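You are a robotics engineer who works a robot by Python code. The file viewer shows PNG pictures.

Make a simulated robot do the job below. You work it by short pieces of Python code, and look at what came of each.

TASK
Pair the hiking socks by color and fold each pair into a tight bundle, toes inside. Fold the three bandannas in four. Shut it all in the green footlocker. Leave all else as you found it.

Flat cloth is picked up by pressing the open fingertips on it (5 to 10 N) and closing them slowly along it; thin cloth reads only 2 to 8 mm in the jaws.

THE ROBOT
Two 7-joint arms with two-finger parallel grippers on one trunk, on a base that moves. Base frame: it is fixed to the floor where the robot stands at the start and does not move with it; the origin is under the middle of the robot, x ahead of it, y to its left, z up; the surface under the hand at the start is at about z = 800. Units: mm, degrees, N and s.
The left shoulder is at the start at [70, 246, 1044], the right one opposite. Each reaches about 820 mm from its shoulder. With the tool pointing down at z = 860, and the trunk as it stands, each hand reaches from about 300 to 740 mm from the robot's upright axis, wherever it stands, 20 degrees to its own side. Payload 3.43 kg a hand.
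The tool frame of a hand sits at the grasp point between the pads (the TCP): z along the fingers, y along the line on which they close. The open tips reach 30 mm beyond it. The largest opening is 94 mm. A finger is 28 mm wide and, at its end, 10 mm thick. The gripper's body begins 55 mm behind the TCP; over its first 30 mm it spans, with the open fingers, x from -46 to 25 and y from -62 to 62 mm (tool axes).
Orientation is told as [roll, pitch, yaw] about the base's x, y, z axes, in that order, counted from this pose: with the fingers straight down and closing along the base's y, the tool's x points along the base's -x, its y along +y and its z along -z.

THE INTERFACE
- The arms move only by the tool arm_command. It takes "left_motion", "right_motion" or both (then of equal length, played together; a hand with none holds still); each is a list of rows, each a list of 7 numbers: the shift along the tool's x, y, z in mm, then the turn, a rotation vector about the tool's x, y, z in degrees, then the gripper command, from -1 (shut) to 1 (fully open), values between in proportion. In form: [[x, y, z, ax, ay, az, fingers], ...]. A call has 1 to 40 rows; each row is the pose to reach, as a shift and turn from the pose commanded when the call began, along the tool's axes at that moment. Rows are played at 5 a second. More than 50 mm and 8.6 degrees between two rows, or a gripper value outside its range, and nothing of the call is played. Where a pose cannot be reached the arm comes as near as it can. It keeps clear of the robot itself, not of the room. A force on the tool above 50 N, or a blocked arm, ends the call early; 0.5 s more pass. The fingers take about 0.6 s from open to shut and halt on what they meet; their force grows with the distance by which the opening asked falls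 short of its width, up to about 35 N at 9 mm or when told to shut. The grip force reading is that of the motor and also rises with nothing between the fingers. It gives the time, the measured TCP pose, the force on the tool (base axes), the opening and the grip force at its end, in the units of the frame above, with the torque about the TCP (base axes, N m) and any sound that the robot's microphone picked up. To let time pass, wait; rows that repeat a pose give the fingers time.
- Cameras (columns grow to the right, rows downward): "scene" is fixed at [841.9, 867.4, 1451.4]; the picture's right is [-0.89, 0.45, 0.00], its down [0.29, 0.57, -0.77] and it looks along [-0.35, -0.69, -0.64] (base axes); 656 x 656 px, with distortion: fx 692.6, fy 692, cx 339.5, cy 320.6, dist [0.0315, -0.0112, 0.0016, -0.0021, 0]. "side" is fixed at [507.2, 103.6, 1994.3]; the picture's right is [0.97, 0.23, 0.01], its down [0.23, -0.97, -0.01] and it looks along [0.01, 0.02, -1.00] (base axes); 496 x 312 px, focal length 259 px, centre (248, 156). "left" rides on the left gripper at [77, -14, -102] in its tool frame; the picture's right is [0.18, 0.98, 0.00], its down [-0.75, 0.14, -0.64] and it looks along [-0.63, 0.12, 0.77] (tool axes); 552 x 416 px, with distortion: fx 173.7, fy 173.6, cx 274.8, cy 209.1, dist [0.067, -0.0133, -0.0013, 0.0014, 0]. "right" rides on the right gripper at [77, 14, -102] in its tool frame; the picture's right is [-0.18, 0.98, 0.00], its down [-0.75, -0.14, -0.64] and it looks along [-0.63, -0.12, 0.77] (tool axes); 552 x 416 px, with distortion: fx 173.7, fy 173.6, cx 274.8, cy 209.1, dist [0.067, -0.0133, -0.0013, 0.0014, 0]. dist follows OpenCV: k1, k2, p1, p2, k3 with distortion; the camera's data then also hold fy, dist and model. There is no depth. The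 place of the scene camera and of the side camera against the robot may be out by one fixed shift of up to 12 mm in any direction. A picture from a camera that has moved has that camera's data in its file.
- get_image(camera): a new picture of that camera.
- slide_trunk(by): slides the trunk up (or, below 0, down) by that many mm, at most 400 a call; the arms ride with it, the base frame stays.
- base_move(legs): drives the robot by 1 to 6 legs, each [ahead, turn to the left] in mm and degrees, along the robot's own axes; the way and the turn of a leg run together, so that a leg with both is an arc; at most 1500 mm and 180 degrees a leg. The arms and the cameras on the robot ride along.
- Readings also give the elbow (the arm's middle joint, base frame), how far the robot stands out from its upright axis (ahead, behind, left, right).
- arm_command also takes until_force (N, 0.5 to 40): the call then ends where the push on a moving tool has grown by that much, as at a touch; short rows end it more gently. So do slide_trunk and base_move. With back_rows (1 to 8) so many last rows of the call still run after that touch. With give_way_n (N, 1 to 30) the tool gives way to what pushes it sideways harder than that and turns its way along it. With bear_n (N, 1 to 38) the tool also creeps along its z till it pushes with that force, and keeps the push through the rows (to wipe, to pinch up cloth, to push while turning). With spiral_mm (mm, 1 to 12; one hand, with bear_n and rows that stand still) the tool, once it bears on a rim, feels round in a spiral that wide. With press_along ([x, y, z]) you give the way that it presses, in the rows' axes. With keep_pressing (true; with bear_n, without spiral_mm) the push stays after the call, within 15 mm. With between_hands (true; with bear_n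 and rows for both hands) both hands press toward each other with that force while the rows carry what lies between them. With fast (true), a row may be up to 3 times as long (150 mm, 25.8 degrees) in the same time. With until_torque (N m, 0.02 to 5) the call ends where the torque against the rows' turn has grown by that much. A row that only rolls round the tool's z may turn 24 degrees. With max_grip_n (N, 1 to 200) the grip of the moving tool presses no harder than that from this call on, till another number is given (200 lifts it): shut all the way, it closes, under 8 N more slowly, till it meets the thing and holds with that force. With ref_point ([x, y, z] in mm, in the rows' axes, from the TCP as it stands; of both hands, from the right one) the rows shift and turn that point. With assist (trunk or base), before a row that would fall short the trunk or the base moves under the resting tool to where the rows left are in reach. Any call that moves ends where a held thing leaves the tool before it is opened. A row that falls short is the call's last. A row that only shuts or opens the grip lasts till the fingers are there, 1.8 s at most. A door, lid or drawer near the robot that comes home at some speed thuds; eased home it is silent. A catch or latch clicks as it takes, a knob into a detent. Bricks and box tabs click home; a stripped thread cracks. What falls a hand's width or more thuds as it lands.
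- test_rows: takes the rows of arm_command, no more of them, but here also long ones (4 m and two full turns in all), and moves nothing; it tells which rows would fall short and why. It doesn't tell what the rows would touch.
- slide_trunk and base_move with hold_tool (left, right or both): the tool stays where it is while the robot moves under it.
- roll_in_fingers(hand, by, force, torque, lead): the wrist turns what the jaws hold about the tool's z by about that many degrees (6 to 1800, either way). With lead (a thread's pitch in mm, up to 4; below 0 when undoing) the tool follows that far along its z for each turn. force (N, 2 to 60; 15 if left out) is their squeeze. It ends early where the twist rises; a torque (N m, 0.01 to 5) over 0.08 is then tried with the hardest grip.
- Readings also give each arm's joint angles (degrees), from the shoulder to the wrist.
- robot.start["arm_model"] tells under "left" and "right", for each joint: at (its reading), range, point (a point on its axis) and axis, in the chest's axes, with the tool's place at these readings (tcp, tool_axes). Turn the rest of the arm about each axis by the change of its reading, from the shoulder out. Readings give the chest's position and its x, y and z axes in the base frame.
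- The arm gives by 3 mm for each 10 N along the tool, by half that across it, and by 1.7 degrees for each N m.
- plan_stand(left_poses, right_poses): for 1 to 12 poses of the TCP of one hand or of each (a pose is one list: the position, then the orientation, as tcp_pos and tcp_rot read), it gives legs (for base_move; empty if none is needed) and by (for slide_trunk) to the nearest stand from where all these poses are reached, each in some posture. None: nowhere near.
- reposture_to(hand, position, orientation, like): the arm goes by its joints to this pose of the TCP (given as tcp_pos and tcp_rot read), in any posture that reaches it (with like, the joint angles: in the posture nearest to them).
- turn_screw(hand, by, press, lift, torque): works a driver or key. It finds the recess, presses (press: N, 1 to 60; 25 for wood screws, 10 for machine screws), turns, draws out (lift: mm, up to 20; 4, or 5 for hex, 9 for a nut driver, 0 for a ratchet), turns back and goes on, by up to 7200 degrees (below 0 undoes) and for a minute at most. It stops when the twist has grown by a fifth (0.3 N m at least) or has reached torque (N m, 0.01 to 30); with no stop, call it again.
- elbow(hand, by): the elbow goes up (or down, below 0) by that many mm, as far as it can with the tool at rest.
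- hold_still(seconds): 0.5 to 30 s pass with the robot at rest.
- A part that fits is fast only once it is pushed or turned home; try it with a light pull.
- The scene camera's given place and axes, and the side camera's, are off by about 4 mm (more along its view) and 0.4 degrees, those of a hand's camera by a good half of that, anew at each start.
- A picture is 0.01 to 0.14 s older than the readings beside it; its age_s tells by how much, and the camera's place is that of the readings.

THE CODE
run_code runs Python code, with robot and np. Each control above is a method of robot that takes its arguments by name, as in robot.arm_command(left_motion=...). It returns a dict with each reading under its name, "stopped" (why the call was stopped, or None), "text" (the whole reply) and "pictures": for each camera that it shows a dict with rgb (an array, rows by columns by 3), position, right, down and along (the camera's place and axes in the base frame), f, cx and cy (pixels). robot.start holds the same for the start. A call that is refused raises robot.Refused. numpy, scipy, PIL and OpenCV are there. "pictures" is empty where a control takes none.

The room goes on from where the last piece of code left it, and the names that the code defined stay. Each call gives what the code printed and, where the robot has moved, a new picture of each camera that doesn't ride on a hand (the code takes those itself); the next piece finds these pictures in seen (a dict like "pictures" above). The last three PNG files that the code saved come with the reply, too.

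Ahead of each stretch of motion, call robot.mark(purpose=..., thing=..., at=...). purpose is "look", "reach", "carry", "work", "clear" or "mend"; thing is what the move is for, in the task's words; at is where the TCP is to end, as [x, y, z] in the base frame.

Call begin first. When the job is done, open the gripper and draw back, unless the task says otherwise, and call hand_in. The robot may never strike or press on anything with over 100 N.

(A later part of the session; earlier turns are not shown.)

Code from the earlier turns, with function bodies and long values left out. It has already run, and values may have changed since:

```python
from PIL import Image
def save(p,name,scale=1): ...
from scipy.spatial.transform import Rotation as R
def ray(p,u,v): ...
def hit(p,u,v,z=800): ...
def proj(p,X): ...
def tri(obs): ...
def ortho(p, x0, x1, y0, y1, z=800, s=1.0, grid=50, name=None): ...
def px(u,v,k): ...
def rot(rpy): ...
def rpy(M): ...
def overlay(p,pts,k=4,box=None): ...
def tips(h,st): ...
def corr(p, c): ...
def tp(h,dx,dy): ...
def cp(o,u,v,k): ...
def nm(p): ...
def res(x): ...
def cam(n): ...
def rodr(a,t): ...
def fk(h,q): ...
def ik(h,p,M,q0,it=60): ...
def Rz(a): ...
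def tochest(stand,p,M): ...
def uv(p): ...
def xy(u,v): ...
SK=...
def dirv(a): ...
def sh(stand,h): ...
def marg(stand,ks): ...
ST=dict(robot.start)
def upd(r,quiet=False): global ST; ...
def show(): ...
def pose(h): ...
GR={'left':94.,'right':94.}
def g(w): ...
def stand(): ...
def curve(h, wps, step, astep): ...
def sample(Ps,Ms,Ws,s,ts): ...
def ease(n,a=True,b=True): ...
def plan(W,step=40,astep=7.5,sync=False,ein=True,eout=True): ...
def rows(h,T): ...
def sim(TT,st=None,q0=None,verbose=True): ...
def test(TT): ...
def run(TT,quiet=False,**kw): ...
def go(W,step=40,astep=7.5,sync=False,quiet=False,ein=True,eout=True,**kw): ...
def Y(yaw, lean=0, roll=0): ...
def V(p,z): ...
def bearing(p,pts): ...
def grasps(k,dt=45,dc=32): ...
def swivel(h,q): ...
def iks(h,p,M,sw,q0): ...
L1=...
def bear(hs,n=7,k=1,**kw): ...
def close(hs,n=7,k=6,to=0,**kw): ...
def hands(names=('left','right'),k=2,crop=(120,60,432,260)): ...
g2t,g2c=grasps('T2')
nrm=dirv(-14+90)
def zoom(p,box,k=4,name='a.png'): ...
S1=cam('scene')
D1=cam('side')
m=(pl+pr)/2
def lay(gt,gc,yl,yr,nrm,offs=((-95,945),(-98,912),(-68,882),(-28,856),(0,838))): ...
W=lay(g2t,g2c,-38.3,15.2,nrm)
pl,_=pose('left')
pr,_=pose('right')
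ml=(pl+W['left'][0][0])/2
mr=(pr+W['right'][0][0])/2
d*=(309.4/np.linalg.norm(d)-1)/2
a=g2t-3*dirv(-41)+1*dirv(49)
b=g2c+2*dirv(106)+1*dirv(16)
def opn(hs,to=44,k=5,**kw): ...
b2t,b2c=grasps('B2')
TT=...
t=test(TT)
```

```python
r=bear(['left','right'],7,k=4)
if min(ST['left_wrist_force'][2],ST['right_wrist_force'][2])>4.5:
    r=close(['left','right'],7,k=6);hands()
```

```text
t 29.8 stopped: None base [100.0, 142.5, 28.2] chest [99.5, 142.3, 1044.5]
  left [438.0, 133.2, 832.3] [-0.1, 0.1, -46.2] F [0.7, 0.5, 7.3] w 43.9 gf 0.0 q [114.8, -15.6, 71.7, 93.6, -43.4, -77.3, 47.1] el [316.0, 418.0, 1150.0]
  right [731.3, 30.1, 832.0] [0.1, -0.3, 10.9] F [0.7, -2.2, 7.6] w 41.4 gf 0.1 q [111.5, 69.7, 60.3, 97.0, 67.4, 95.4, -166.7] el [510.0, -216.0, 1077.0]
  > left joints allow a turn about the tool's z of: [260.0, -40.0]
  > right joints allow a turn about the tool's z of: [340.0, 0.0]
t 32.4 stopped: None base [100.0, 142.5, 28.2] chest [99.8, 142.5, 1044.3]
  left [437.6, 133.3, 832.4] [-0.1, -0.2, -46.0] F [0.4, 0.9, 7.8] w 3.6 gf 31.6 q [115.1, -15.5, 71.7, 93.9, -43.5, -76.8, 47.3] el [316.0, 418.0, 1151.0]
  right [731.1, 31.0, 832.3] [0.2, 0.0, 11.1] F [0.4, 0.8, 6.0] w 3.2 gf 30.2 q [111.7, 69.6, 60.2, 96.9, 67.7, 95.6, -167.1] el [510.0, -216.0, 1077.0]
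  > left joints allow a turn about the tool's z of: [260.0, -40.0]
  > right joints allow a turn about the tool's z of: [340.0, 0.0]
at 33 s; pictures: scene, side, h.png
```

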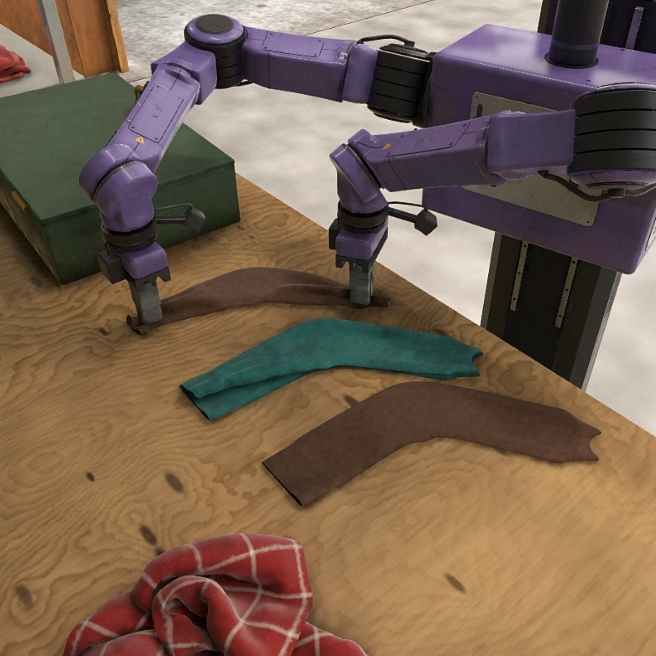

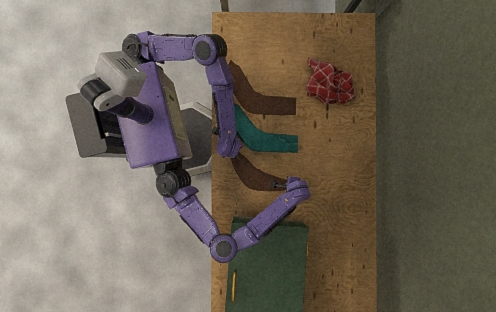

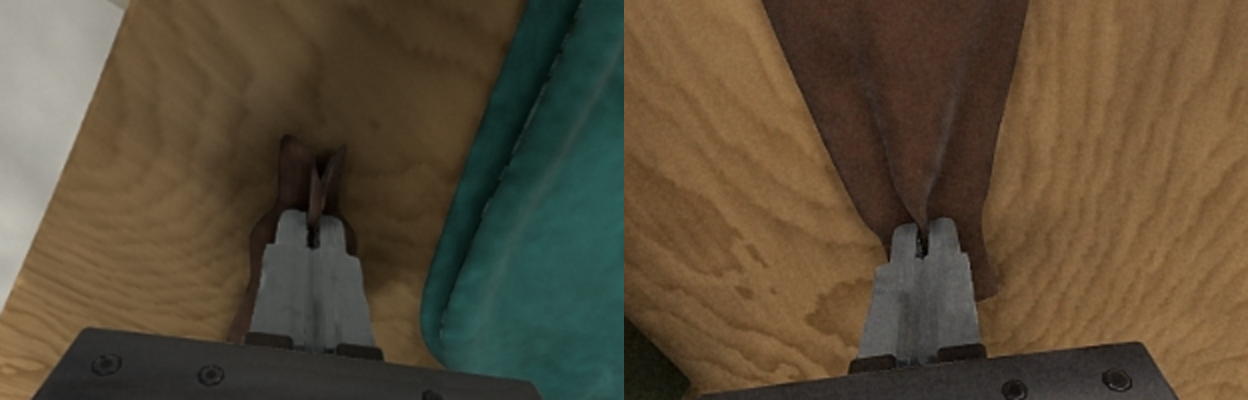

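```python
CMD={'left':None,'right':None}
def meas(h): return np.array(ST[h+'_tcp_pos'],float),rot(ST[h+'_tcp_rot'])
def pose(h): return CMD[h] if CMD[h] is not None else meas(h)
def resync(h):
    p,M=meas(h);F=np.array(ST[h+'_wrist_force']);fz=-F@M[:,2]
    CMD[h]=(p+M[:,2]*0.3*fz,M) if fz>2 else None
def run(TT,quiet=False,**kw):
    n=len(next(iter(TT.values()))[0]);i=0
    k=int(np.ceil(n/np.ceil(n/40)))
    while i<n:
        r=robot.arm_command(**{h+'_motion':rows(h,tuple(x[i:i+k] for x in T)) for h,T in TT.items()},**kw)
        upd(r,True);j=min(i+k,n)-1
        for h,T in TT.items():
            GR[h]=float(T[2][j])
            if r['stopped'] or any(x in kw for x in('bear_n','give_way_n','assist')): resync(h)
            else:
                CMD[h]=(T[0][j],T[1][j])
                if n>=4 and np.linalg.norm(meas(h)[0]-T[0][j])>4: print('!! off',h,meas(h)[0]-T[0][j])
        i+=k
        if r['stopped']: break
    if not quiet: show()
    return r
def bear(hs,n=7,k=4,quiet=False,**kw):
    r=upd(robot.arm_command(**{h+'_motion':[[0,0,0,0,0,0,g(GR[h])]]*k for h in hs},bear_n=n,**kw),quiet)
    for h in hs: resync(h)
    return r
def close(hs,n=7,k=6,to=0,**kw):
    W={h:np.linspace(GR[h],to,k+1)[1:] for h in hs}
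    r=robot.arm_command(**{h+'_motion':[[0,0,0,0,0,0,g(w)] for w in W[h]] for h in hs},**({'bear_n':n} if n else {}),**kw)
    upd(r)
    for h in hs:
        GR[h]=to
        if n: resync(h)
    return r
def base(legs,**kw):
    r=upd(robot.base_move(legs=legs,**kw));CMD['left']=CMD['right']=None;return r
def trunk(by,**kw):
    r=upd(robot.slide_trunk(by=by,**kw));CMD['left']=CMD['right']=None;return r
resync('left');resync('right')
b1t,b1c=grasps('B1');nb=dirv(-18+90)
b1t=b1t-3*dirv(-46);b1c=b1c+2*dirv(101)
W=lay(b1t,b1c,-45,12,nb,offs=((-150,948),(-95,912),(-65,882),(-28,856),(0,838),(0,835)))
W['left']=[(V(b2t+8*nb,885),None,0),(V(b2t+75*nb,944),None,0)]+W['left']
W['right']=[(V(b2c+8*nb,885),None,0),(V(b2c+75*nb,944),None,0)]+W['right']
TT=plan(W,step=27,sync=True)
print(np.linalg.norm(TT['left'][0]-TT['right'][0],axis=1))
t=test(TT)
if 'every row' in t['text']:
    robot.mark(purpose='carry',thing='brown hiking sock',at=[*b1t,835])
    run(TT);hands()
```

```text
[310.7 310.3 309.7 309.4 309.6 309.7 309.7 309.8 310.1 310.5 310.9 311.3 311.6 311.7 311.7 311.7 311.7 311.7 311.7 311.7 311.7 311.7 311.7]
TEST every row is in reach
!! off left [2.  0.2 3.5]
t 39.6 stopped: None base [100.0, 142.5, 28.2] chest [100.2, 141.9, 1044.5]
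  left [352.5, 482.3, 838.5] [0.1, 0.6, -45.3] F [0.0, -0.5, 1.1] w 3.6 gf 31.5 q [115.1, 56.2, 61.0, 129.8, -57.4, -90.7, 22.8] el [91.0, 673.0, 1109.0]
  right [648.0, 386.5, 835.4] [-0.2, -0.1, 11.9] F [0.3, -2.4, 6.7] w 3.2 gf 30.7 q [98.2, 10.5, 72.2, 61.7, 75.9, 95.7, -144.0] el [545.0, 72.0, 1076.9]
  > left joints allow a turn about the tool's z of: [200.0, -240.0]
  > right joints allow a turn about the tool's z of: [360.0, -20.0]
at 40 s; pictures: scene, side, h.png
```

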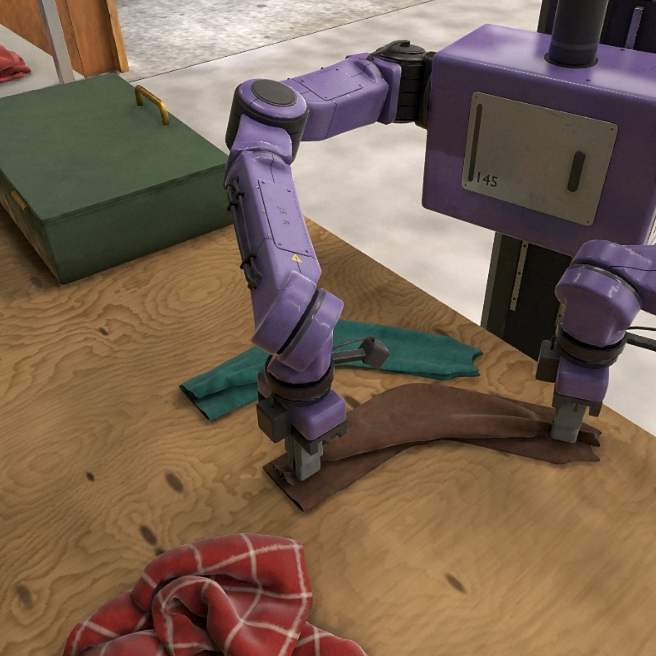

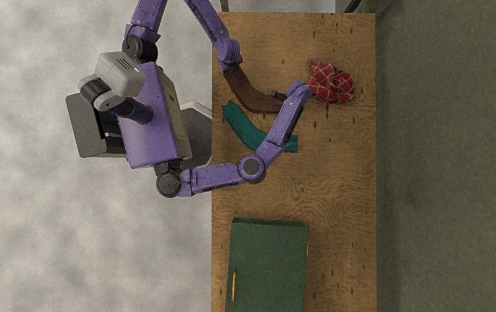

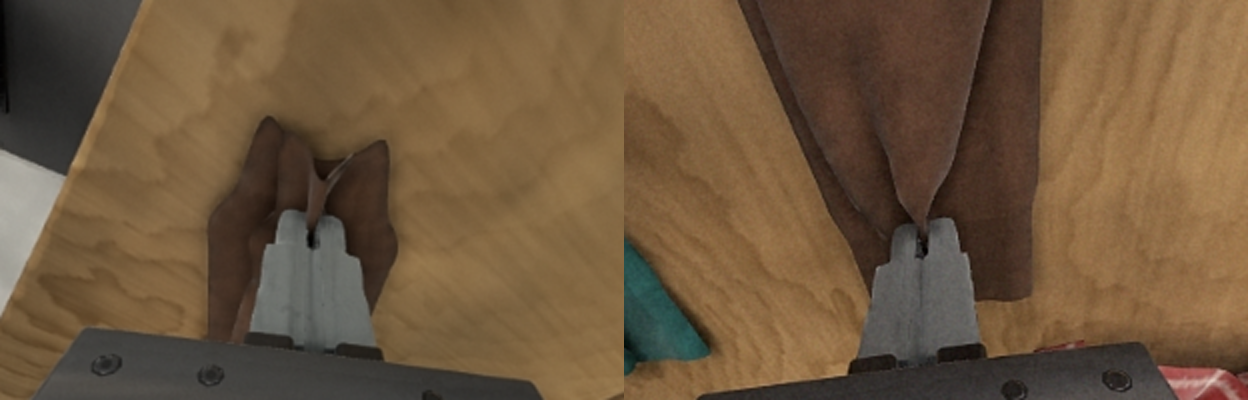

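```python
def pt(k,s,off=0):
    S_=SK[k];Lf=np.linalg.norm(S_['h']-S_['t'])
    return S_['t']+s*dirv(S_['fa'])+off*dirv(S_['fa']+90) if s<=Lf else S_['h']+(s-Lf)*dirv(S_['la'])+off*dirv(S_['la']+90)
def tipw(p,z,M,w=None):
    # waypoint from the place of the fingertips' middle
    return (V(p,z)-30*M[:,2],M,w)
robot.mark(purpose='clear',thing='brown hiking sock',at=[*b1t,860])
opn(['left','right'],44,4)
pl,Ml=pose('left');pr,Mr=pose('right')
M1=Y(-45.7,-25)
TT=plan({'left':[(pl+[0,0,22],None,48),tipw(pt('B1',26),838,Y(-45.7,-18),72),tipw(pt('B1',22),816,M1,76)],
         'right':[(pr+[0,0,28],None,44),([690,290,950],Y(0),60),([690,170,985],Y(-10),76)]},step=36)
sim(TT);t=test(TT)
if 'every row' in t['text']:
    robot.mark(purpose='reach',thing='toes of the brown socks',at=list(TT['left'][0][-1]))
    run(TT);hands(['left'],k=3)
```

```text
t 42.4 stopped: None base [100.0, 142.5, 28.2] chest [100.8, 142.4, 1044.4]
  left [352.6, 482.9, 838.3] [0.0, 0.5, -45.3] F [-0.1, 0.4, 0.1] w 43.6 gf 0.0 q [115.2, 56.3, 61.0, 129.8, -57.3, -90.7, 22.7] el [90.0, 673.0, 1109.0]
  right [647.2, 386.8, 837.2] [-0.3, -0.1, 11.9] F [0.2, -0.4, 0.4] w 44.3 gf 0.0 q [98.5, 10.6, 72.2, 62.1, 76.0, 95.9, -143.9] el [545.0, 72.0, 1078.0]
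  > left joints allow a turn about the tool's z of: [200.0, -240.0]
  > right joints allow a turn about the tool's z of: [360.0, -20.0]
left n 10 maxerr 0.5 qend [111.  86.  63. 138. -63. -73.  -5.] qmin [111.  57.  61. 131. -63. -93.  -5.] qmax [118.  86.  65. 138. -54. -73.  23.] elbow zmin 1049.0
right n 10 maxerr 0.4 qend [ 122.   48.   68.   91.   74.  113. -140.] qmin [ 100.   11.   68.   62.   74.   97. -146.] qmax [ 122.   48.   73.   91.   77.  113. -140.] elbow zmin 1086.0
TEST every row is in reach
t 44.9 stopped: None base [100.0, 142.5, 28.2] chest [101.0, 142.4, 1044.4]
  left [329.9, 505.4, 846.4] [0.4, -24.4, -46.0] F [0.8, 0.7, 0.9] w 75.6 gf 0.1 q [113.5, 84.8, 61.0, 137.5, -62.8, -73.0, -4.3] el [-42.0, 670.0, 1052.0]
  right [690.4, 170.2, 983.0] [0.1, -0.1, -10.3] F [0.4, -0.5, 0.1] w 77.0 gf 0.1 q [123.0, 48.0, 66.7, 91.2, 74.8, 112.0, -138.9] el [536.0, -128.0, 1151.0]
  > left joints allow a turn about the tool's z of: [160.0, -170.0]
  > right joints allow a turn about the tool's z of: [340.0, -30.0]
at 45 s; pictures: scene, side, h.png
```

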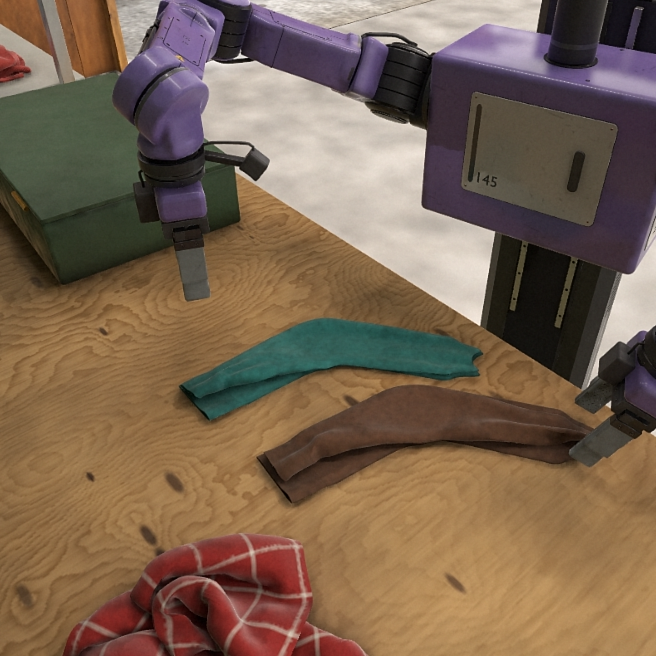

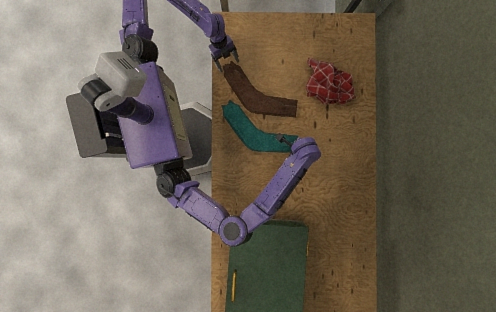

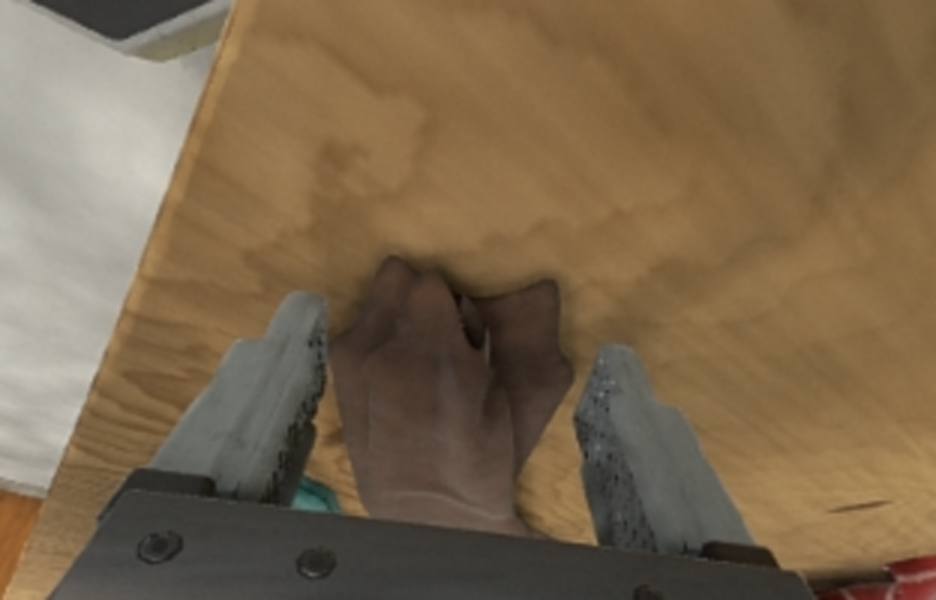

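```python
def fresh():
    r=robot.get_image(camera='side')
    if 'left_tcp_pos' in r: upd(r,True)
    for h in CMD: resync(h)
fresh();print(ST['time_s'])
r=bear(['left'],6,k=7)
if ST['left_wrist_force'][2]>3.5:
    close(['left'],6,k=7);hands(['left'],k=3)
```

```text
44.9
t 46.8 stopped: None base [100.0, 142.5, 28.2] chest [100.9, 142.4, 1044.4]
  left [333.0, 503.2, 837.2] [0.4, -24.4, -46.0] F [0.7, 0.7, 0.9] w 75.6 gf 0.0 q [112.5, 83.5, 60.1, 137.0, -64.9, -70.9, -4.4] el [-36.0, 672.0, 1053.0]
  right [690.5, 170.3, 982.9] [0.1, -0.1, -10.3] F [0.5, -0.4, 0.0] w 77.0 gf 0.1 q [123.0, 47.9, 66.7, 91.2, 74.8, 112.0, -139.0] el [536.0, -127.0, 1151.0]
  > left joints allow a turn about the tool's z of: [160.0, -170.0]
at 47 s; pictures: scene, side
```

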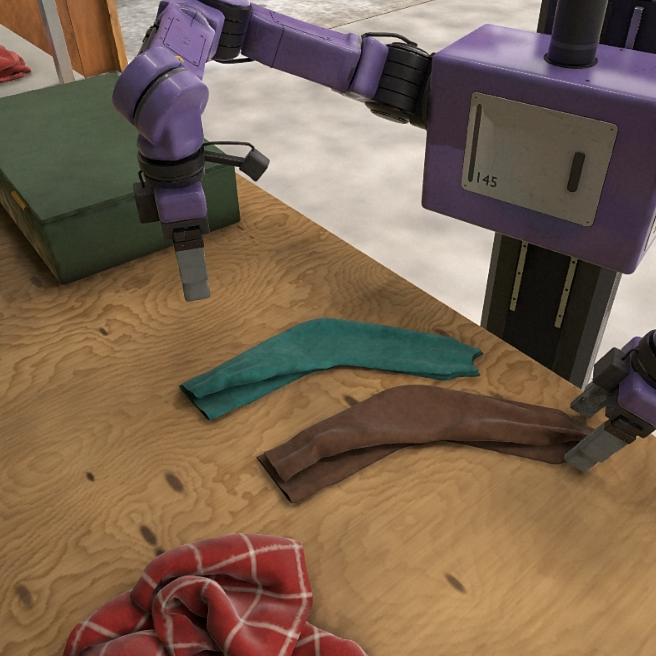

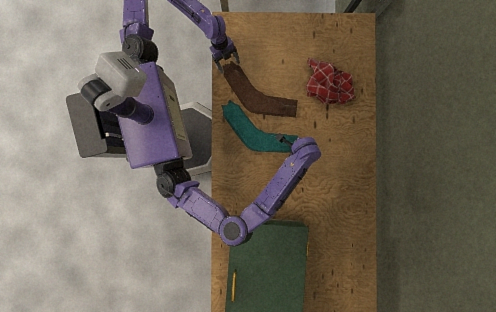

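```python
def pinch(hs,n=7,k=5,kc=7):
    f0={h:ST[h+'_wrist_force'][2] for h in hs}
    for i in range(3):
        bear(hs,n,k=k if i==0 else 3,quiet=True)
        print('bear',[(ST[h+'_tcp_pos'][2],ST[h+'_wrist_force'][2]) for h in hs])
        if all(ST[h+'_wrist_force'][2]>0.6*n for h in hs): return close(hs,n,k=kc)
    print('no contact');show()
pinch(['left'],7);hands(['left'],k=3)
```

```text
bear [(833.2, 8.9)]
t 50.6 stopped: None base [100.0, 142.5, 28.2] chest [100.2, 141.8, 1044.4]
  left [333.6, 500.5, 833.1] [0.0, -24.4, -45.9] F [-2.8, 0.4, 6.0] w 6.5 gf 28.3 q [112.1, 82.8, 59.5, 136.7, -65.4, -69.9, -4.6] el [-31.9, 673.0, 1054.0]
  right [690.1, 169.0, 982.6] [0.1, -0.1, -10.3] F [0.4, -0.2, -0.3] w 77.0 gf 0.0 q [123.0, 48.1, 66.7, 91.3, 74.8, 111.9, -139.0] el [536.0, -128.0, 1151.0]
  > left joints allow a turn about the tool's z of: [160.0, -300.0]
at 51 s; pictures: scene, side, h.png
```

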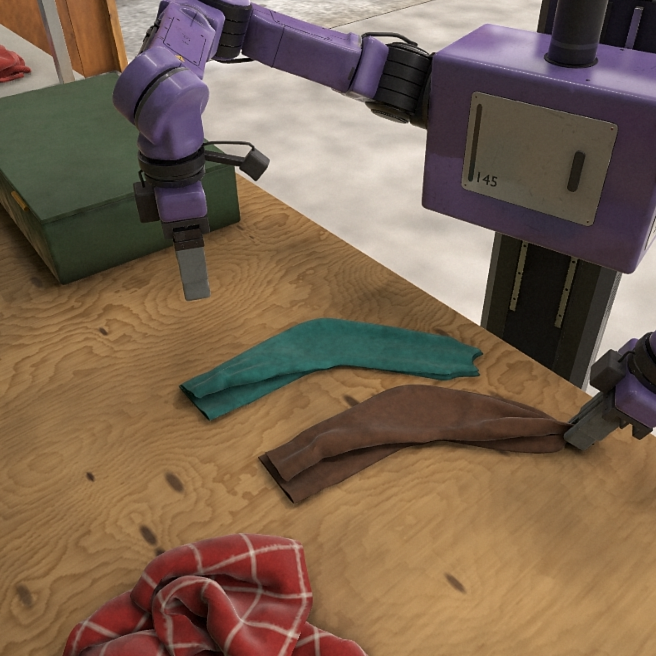

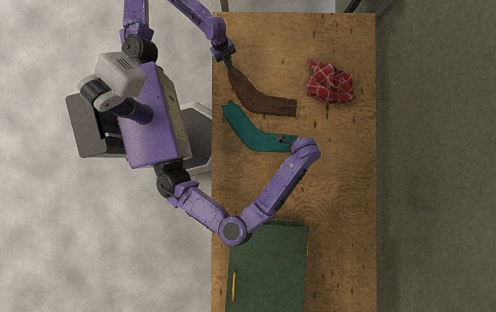

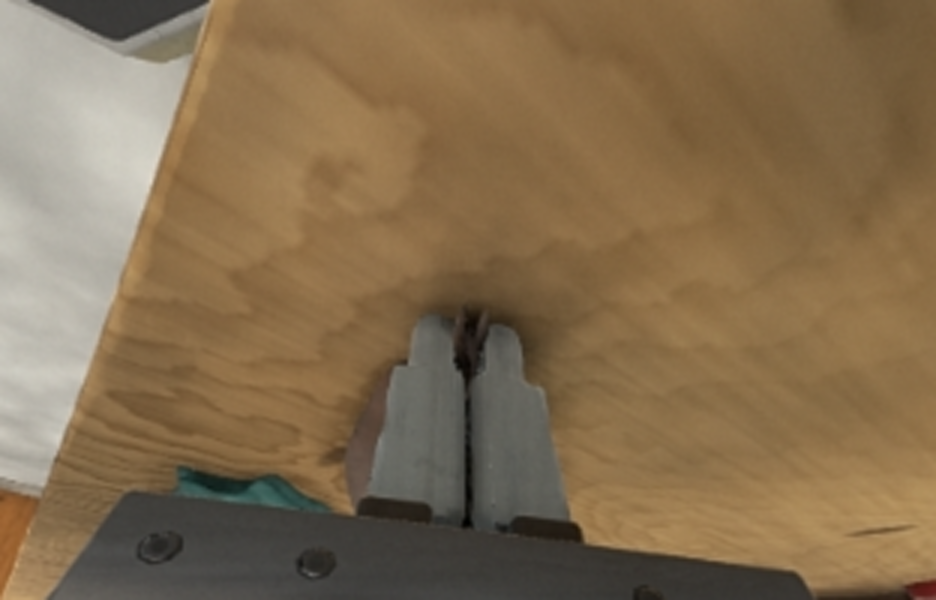

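```python
A=[(33,838,-10),(57,864,14),(92,873,37),(128,861,50),(153,833,53)]
TT=plan({'left':[tipw(pt('B1',s),z,Y(-45.7,l),0) for s,z,l in A]},step=18,astep=6.5)
sim(TT);t=test(TT)
def look(box=(230,300,656,560),k=3):
    global S1,D1
    S1=cam('scene');D1=cam('side');zoom(S1,box,k,'z.png')
if 'every row' in t['text']:
    robot.mark(purpose='work',thing='fold the toes of the brown socks',at=list(TT['left'][0][-1]))
    run(TT);hands(['left'],k=3);look()
```

```text
left n 16 maxerr 0.5 qend [ 117.  -15.   45.   78.   -1. -133.   42.] qmin [ 113.  -15.   45.   78.  -64. -133.   -0.] qmax [126.  80.  62. 137.  -1. -73.  42.] elbow zmin 1061.0
TEST every row is in reach
t 54.4 stopped: None base [100.0, 142.5, 28.2] chest [101.0, 142.3, 1044.4]
  left [445.2, 386.4, 851.3] [0.7, 52.9, -45.1] F [0.3, -1.3, 0.5] w 6.1 gf 28.1 q [117.5, -15.2, 44.6, 78.0, -1.7, -132.5, 41.4] el [314.0, 427.0, 1152.0]
  right [690.7, 169.6, 982.3] [0.1, -0.1, -10.3] F [-0.1, -0.5, -0.1] w 77.0 gf 0.0 q [123.0, 48.1, 66.7, 91.3, 74.8, 111.9, -139.0] el [536.0, -128.0, 1151.0]
  > left joints allow a turn about the tool's z of: [240.0, -20.0]
at 54 s; pictures: scene, side, h.png, z.png
```

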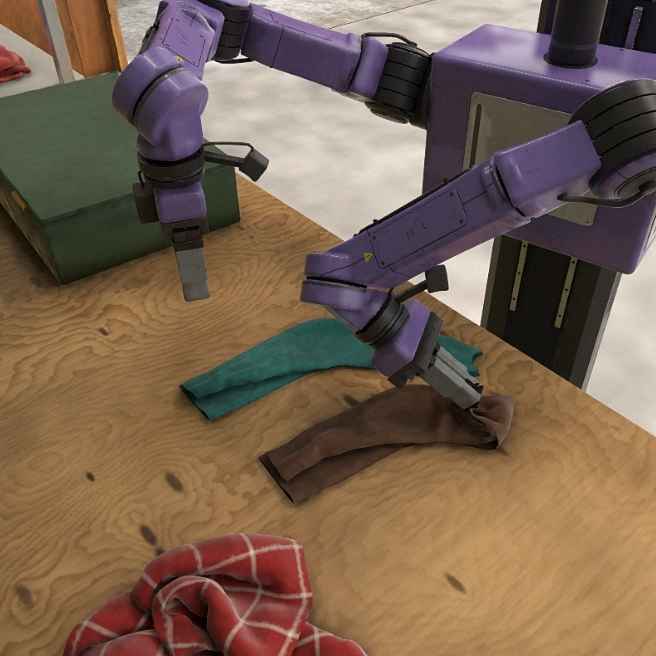

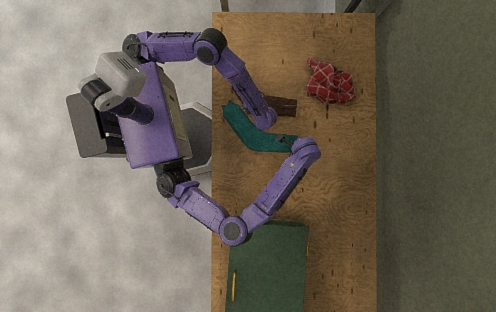

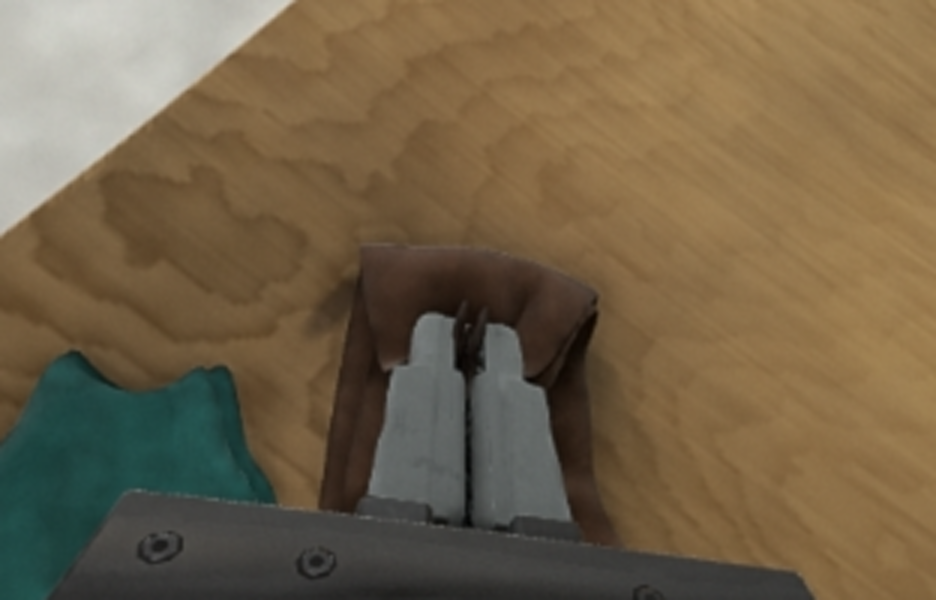

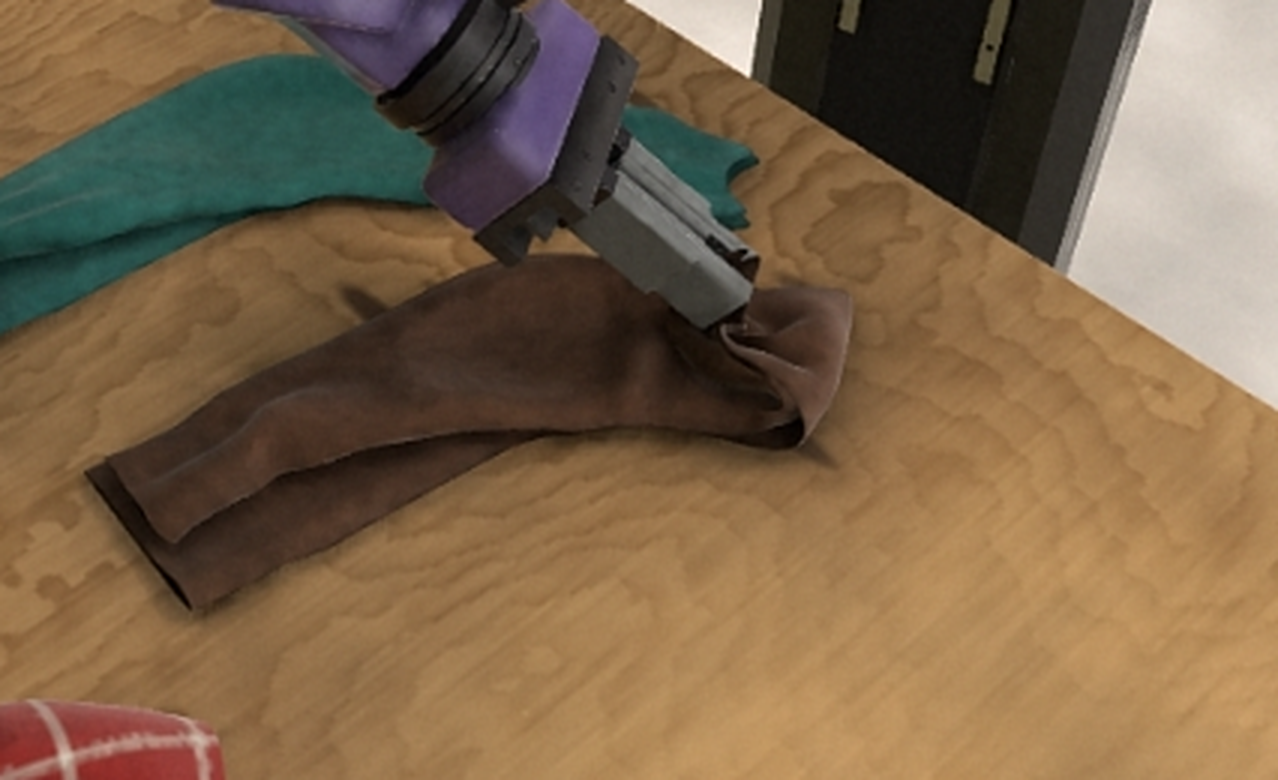

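```python
def sco(k,p):
    S_=SK[k];d=np.array(p[:2])-S_['t'];return np.array([d@dirv(S_['fa']),d@dirv(S_['fa']+90)])
for a in ((362,245),(597,298)): print(sco('B1',hit(L1,*cp((120,60),*a,3),818)))
robot.mark(purpose='work',thing='fold the toes of the brown socks',at=[447,384,843])
go({'left':[tipw(pt('B1',156),825,Y(-45.7,53),0)]},step=5,quiet=True,ein=False,eout=False)
robot.mark(purpose='clear',thing='brown socks',at=[330,600,960])
opn(['left'],56,3)
TT=plan({'left':[tipw(pt('B1',178),850,Y(-45.7,48),60),tipw(pt('B1',150,25),915,Y(-40,25),60),([370,590,965],Y(-10,0),60)]},step=36)
sim(TT);t=test(TT)
if 'every row' in t['text']:
    run(TT);look()
```

```text
[111.7 -35.1]
[114.8  45.7]
t 61.1 stopped: None base [100.0, 142.5, 28.2] chest [101.0, 142.2, 1044.4]
  left [448.1, 384.1, 843.5] [-0.1, 52.8, -45.7] F [0.7, -1.4, -0.3] w 56.2 gf 0.0 q [116.0, -16.0, 44.2, 76.4, -1.9, -132.4, 40.9] el [317.0, 425.0, 1145.0]
  right [690.7, 169.5, 982.2] [0.1, -0.1, -10.3] F [0.1, -0.4, -0.2] w 77.0 gf 0.0 q [123.0, 48.1, 66.7, 91.2, 74.8, 112.0, -139.0] el [536.0, -128.0, 1151.0]
  > left joints allow a turn about the tool's z of: [240.0, -20.0]
left n 12 maxerr 0.3 qend [ 140.   59.   51.  113.  -33. -105.   40.] qmin [ 117.  -16.   46.   75.  -33. -133.   34.] qmax [ 140.   59.   59.  113.   -1. -104.   41.] elbow zmin 1151.0
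TEST every row is in reach
t 64.2 stopped: None base [100.0, 142.5, 28.2] chest [101.1, 142.3, 1044.9]
  left [370.5, 590.5, 964.8] [-0.1, -0.2, -9.8] F [-0.2, -0.5, 0.0] w 60.1 gf 0.1 q [139.9, 59.6, 51.1, 113.2, -33.3, -105.0, 39.7] el [41.0, 660.0, 1160.0]
  right [690.8, 169.5, 982.1] [0.1, -0.1, -10.3] F [0.4, -0.4, -0.8] w 77.0 gf 0.0 q [122.9, 48.1, 66.7, 91.3, 74.8, 111.9, -139.0] el [536.0, -128.0, 1151.0]
  > left joints allow a turn about the tool's z of: [250.0, -210.0]
at 64 s; pictures: scene, side, z.png
```

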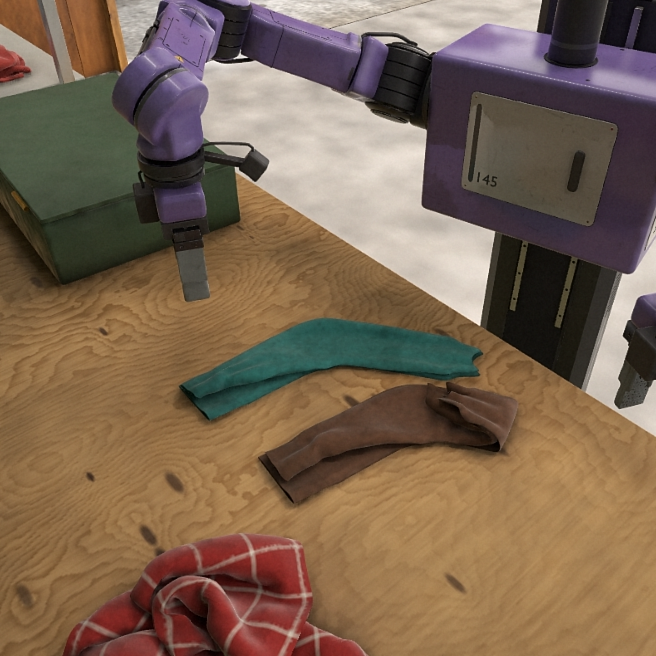

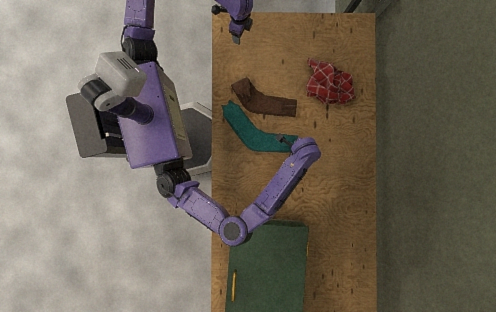

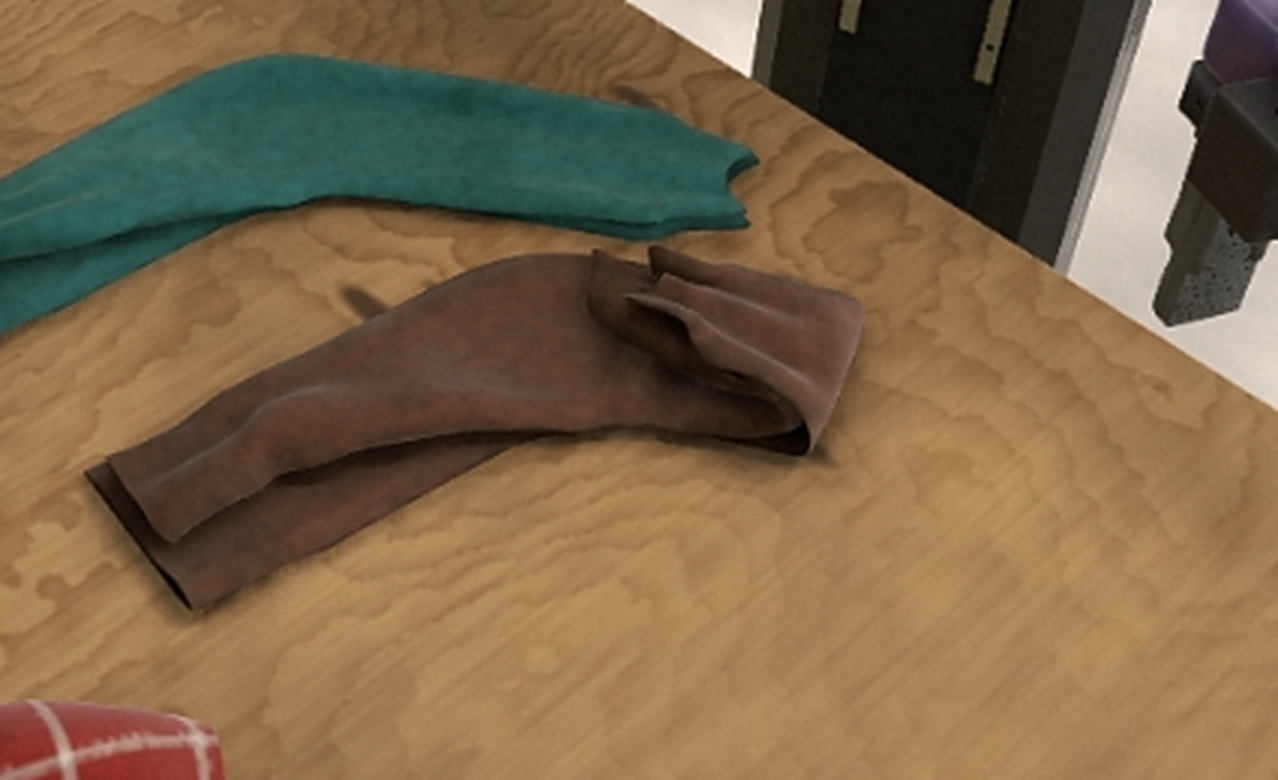

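```python
def YL(yaw,az,lean): return R.from_rotvec(np.radians(lean)*np.r_[dirv(az+90),0]).as_matrix()@Y(yaw)
def zs(u,v,box=(230,300),k=3): return cp(box,u,v,k)
print('crease near bottom',sco('B1',hit(S1,*zs(808,455),805)),'far top',[sco('B1',hit(S1,*zs(862,310),z)) for z in (815,825,835)])
print('toes',[sco('B1',hit(S1,*zs(*a),830)) for a in ((595,250),(655,247),(630,295))])
L1=cam('left');R1=cam('right')
a=ortho(L1,300,720,280,540,z=812,s=2.2);b=ortho(R1,300,720,280,540,z=812,s=2.2);c=ortho(S1,300,720,280,540,z=812,s=2.2)
Image.fromarray(np.hstack([a,b,c])).save('a.png')
```

```text
crease near bottom [110.8  50.9] far top [array([101.3, -24.1]), array([101.6, -14. ]), array([101.8,  -3.8])]
toes [array([211.3,  -8.2]), array([188. , -17.9]), array([192. ,  12.6])]
at 64 s; pictures: a.png
```

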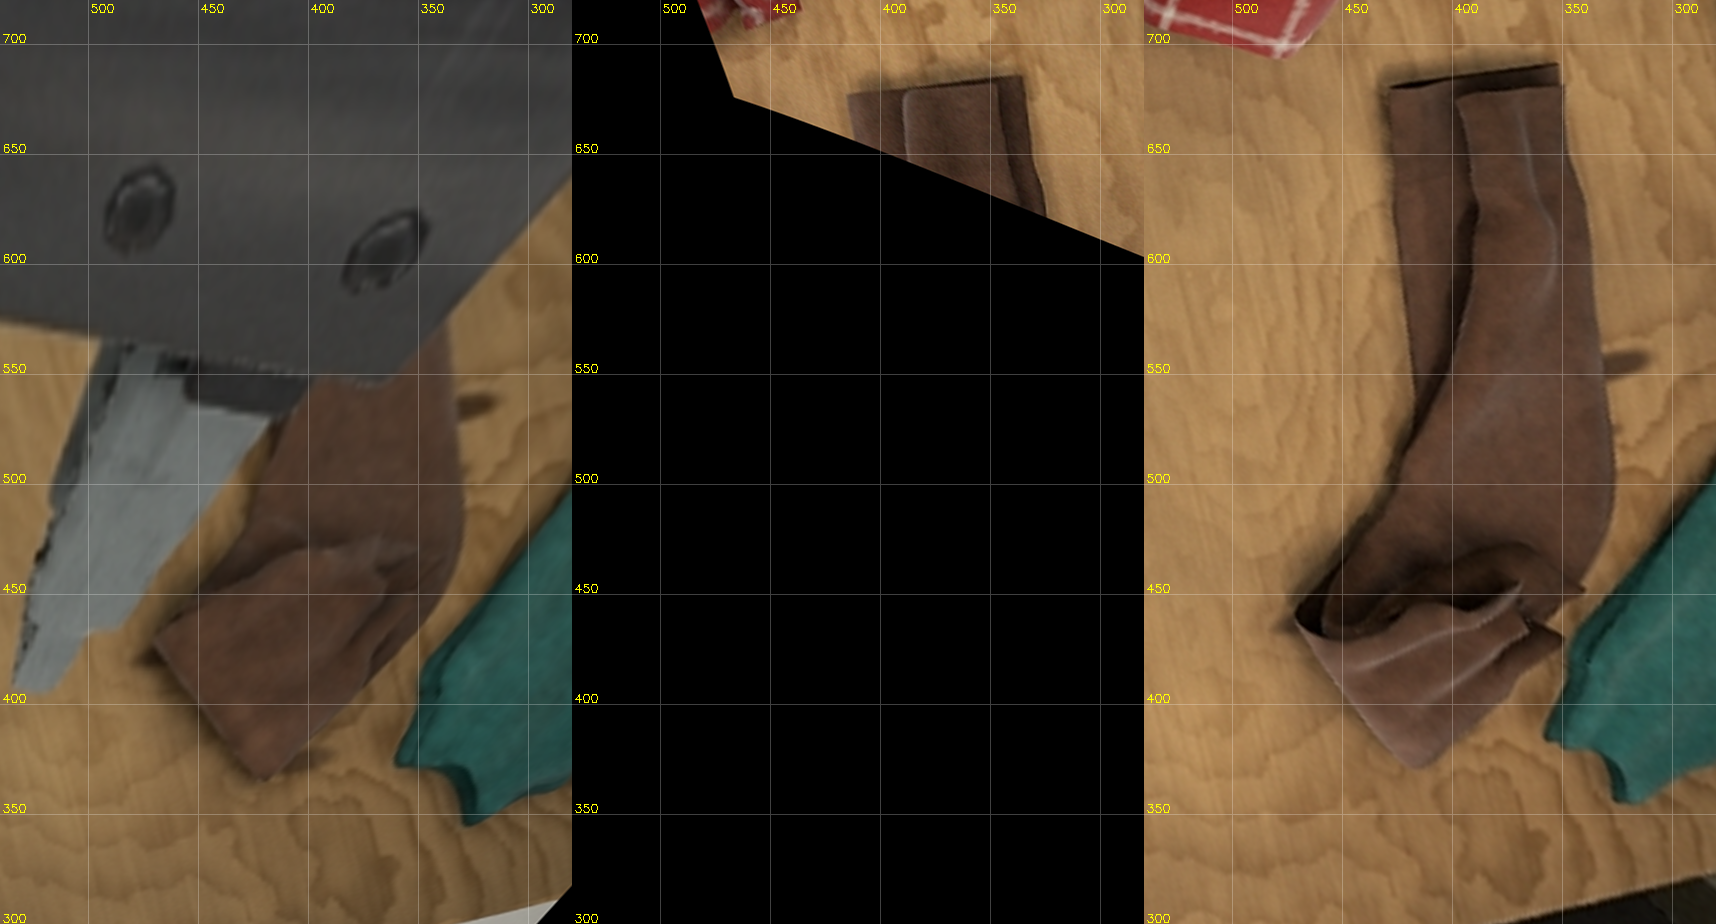

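```python
cr=np.array([399,445.]);az=-50
c0=cr+16*dirv(az);M2=YL(az-90,az,-10)
TT=plan({'right':[([560,330,950],Y(-75),60),tipw(c0+[12,-8],875,YL(az-82,az,-6),52),tipw(c0,840,M2,52),tipw(c0,812,M2,52)],
 'left':[([405,665,965],Y(0),60)]},step=40,astep=8)
q=sim(TT);t=test(TT)
e2=np.array([512,368.]);cz=-4
A=[tipw(cr+42*dirv(az),845,YL(-138,-48,0),0),tipw([450,392],868,YL(-125,-35,16),0),tipw([482,375],866,YL(-106,-16,33),0),tipw(e2,832,YL(cz-90,cz,42),0)]
for p,M,w in A:
    qq,e=ik('right',*tochest(stand(),p,M),q['right']);q['right']=qq;print(qq.round(0),round(e,1))
```

```text
right n 21 maxerr 0.5 qend [ 99.  -8.  79.  81.  63. 109.  40.] qmin [  99.   -8.   68.   81.   63.  107. -134.] qmax [122.  47.  85.  93.  76. 112.  40.] elbow zmin 1082.0
left n 21 maxerr 0.0 qend [ 135.   55.   50.   96.  -33. -105.   37.] qmin [ 135.   55.   50.   96.  -33. -105.   37.] qmax [ 140.   59.   51.  113.  -33. -105.   40.] elbow zmin 1161.0
TEST every row is in reach
[ 98.   6.  86.  92.  65. 104.  39.] 0.1
[93. 20. 93. 97. 74. 97. 21.] 0.0
[ 87.  24.  95.  86.  87. 102. -17.] 0.0
[ 85.  18.  89.  67.  91. 113. -46.] 0.1
at 64 s; pictures: scene, side
```

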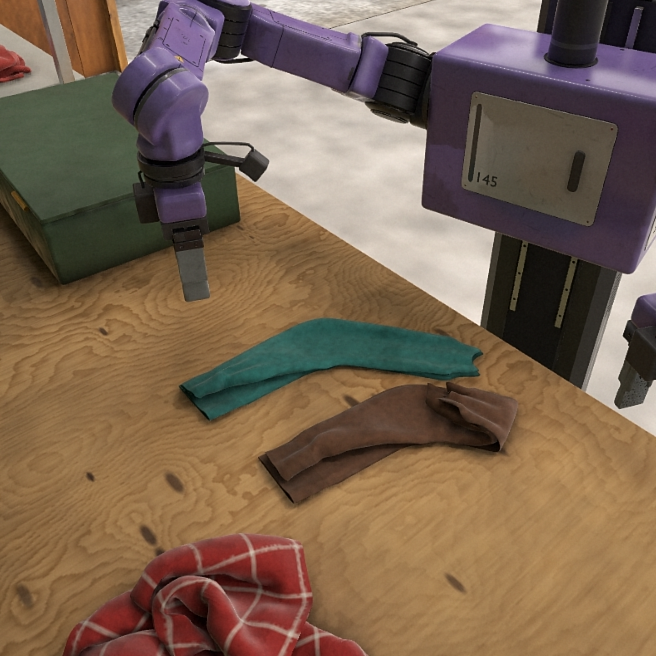

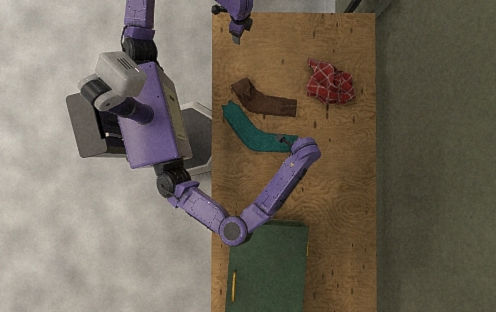

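```python
robot.mark(purpose='reach',thing='folded foot of the brown socks',at=list(TT['right'][0][-1]))
run(TT);hands(['right'],k=3);look()
```

```text
t 68.8 stopped: None base [100.0, 142.5, 28.2] chest [100.7, 142.8, 1045.1]
  left [405.3, 665.8, 964.6] [-0.2, 0.0, -0.2] F [-0.3, 0.2, 0.1] w 60.1 gf 0.0 q [134.3, 54.7, 50.4, 95.5, -33.1, -105.0, 36.2] el [70.0, 658.0, 1162.0]
  right [404.9, 436.3, 841.4] [10.1, -0.3, -139.6] F [-0.2, -0.6, -0.1] w 51.1 gf 0.1 q [97.4, -7.2, 80.4, 80.7, 60.9, 110.5, 38.8] el [496.0, 149.0, 1077.0]
  > left joints allow a turn about the tool's z of: [250.0, -200.0]
  > right joints allow a turn about the tool's z of: [170.0, -210.0]
at 69 s; pictures: scene, side, h.png, z.png
```

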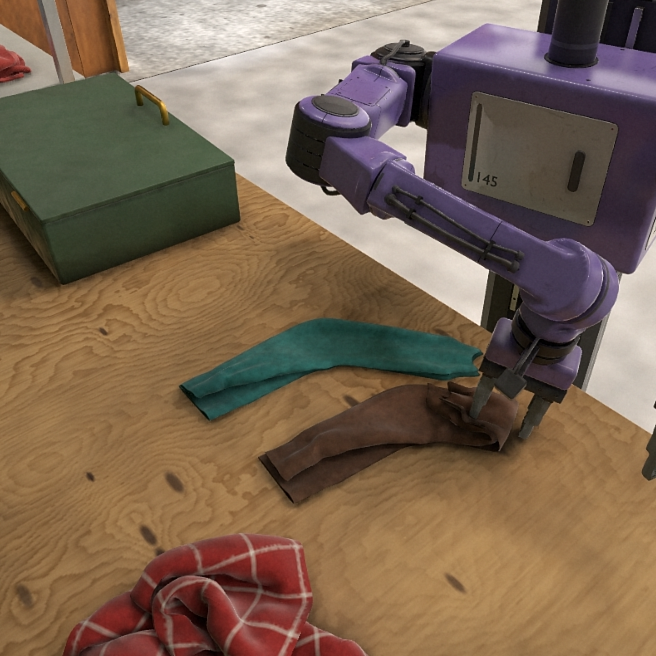

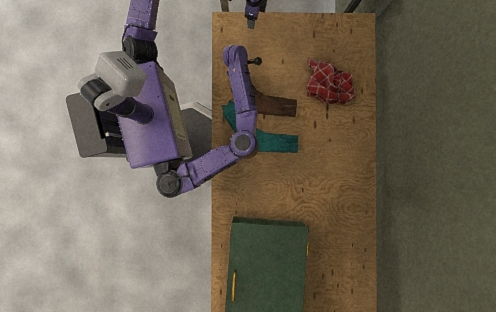

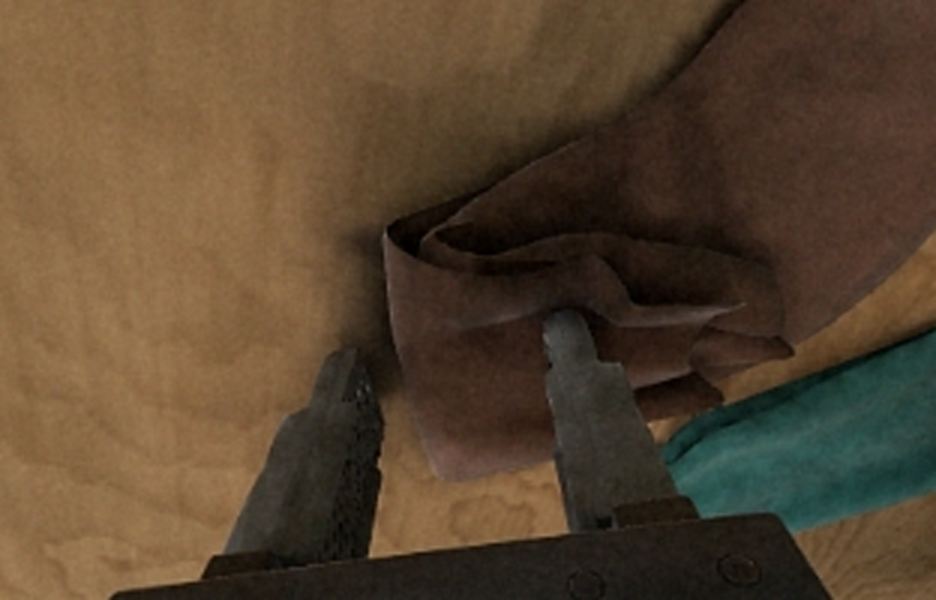

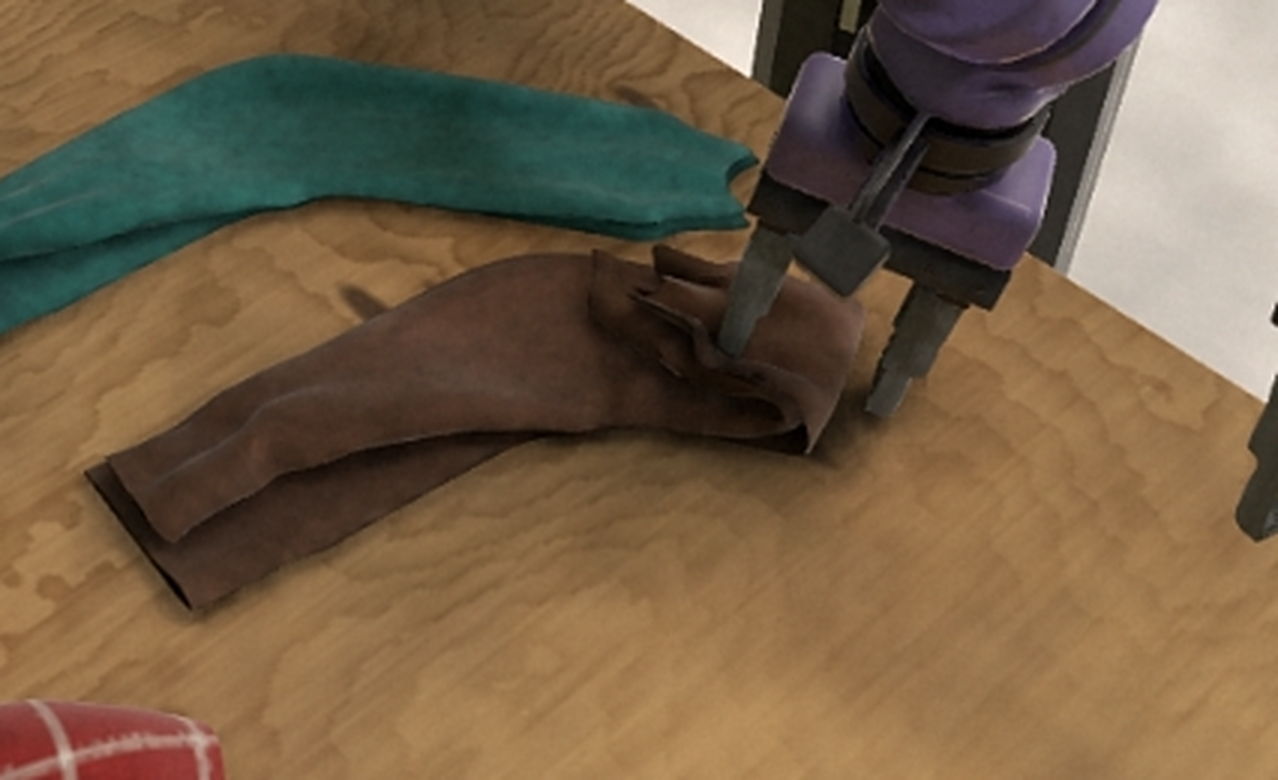

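```python
def pinch_side(h,side,n=7,k=5,kc=7,wend=12,frac=1.0):
    # the finger on tool side 'side' (+1/-1 along y) stays where it is
    for i in range(3):
        bear([h],n,k=k if i==0 else 3,quiet=True)
        print('bear',ST[h+'_tcp_pos'],ST[h+'_wrist_force'])
        if ST[h+'_wrist_force'][2]>0.6*n: break
    else:
        show();return
    w0=GR[h];W=np.linspace(w0,0,kc+1)[1:]
    r=upd(robot.arm_command(**{h+'_motion':[[0,frac*side*(w0-max(w,wend))/2,0,0,0,0,g(w)] for w in W]},bear_n=n));GR[h]=0;resync(h)
pinch_side('right',+1);hands(['right'],k=3);look()
```

```text
bear [405.5, 435.1, 835.4] [-0.7, -1.6, 8.1]
t 76.6 stopped: None base [100.0, 142.5, 28.2] chest [100.2, 142.5, 1045.1]
  left [404.8, 666.2, 965.3] [-0.1, -0.1, -0.2] F [-0.3, 0.0, -0.2] w 60.1 gf 0.1 q [134.4, 54.7, 50.4, 95.5, -33.1, -105.1, 36.2] el [70.0, 658.0, 1162.0]
  right [417.9, 419.8, 835.9] [10.1, 0.1, -139.9] F [-0.6, 2.0, 6.8] w 8.6 gf 6.8 q [97.1, -3.2, 79.8, 84.9, 60.2, 109.4, 39.8] el [509.0, 133.0, 1076.0]
  > right joints allow a turn about the tool's z of: [170.0, -210.0]
at 77 s; pictures: scene, side, h.png, z.png
```

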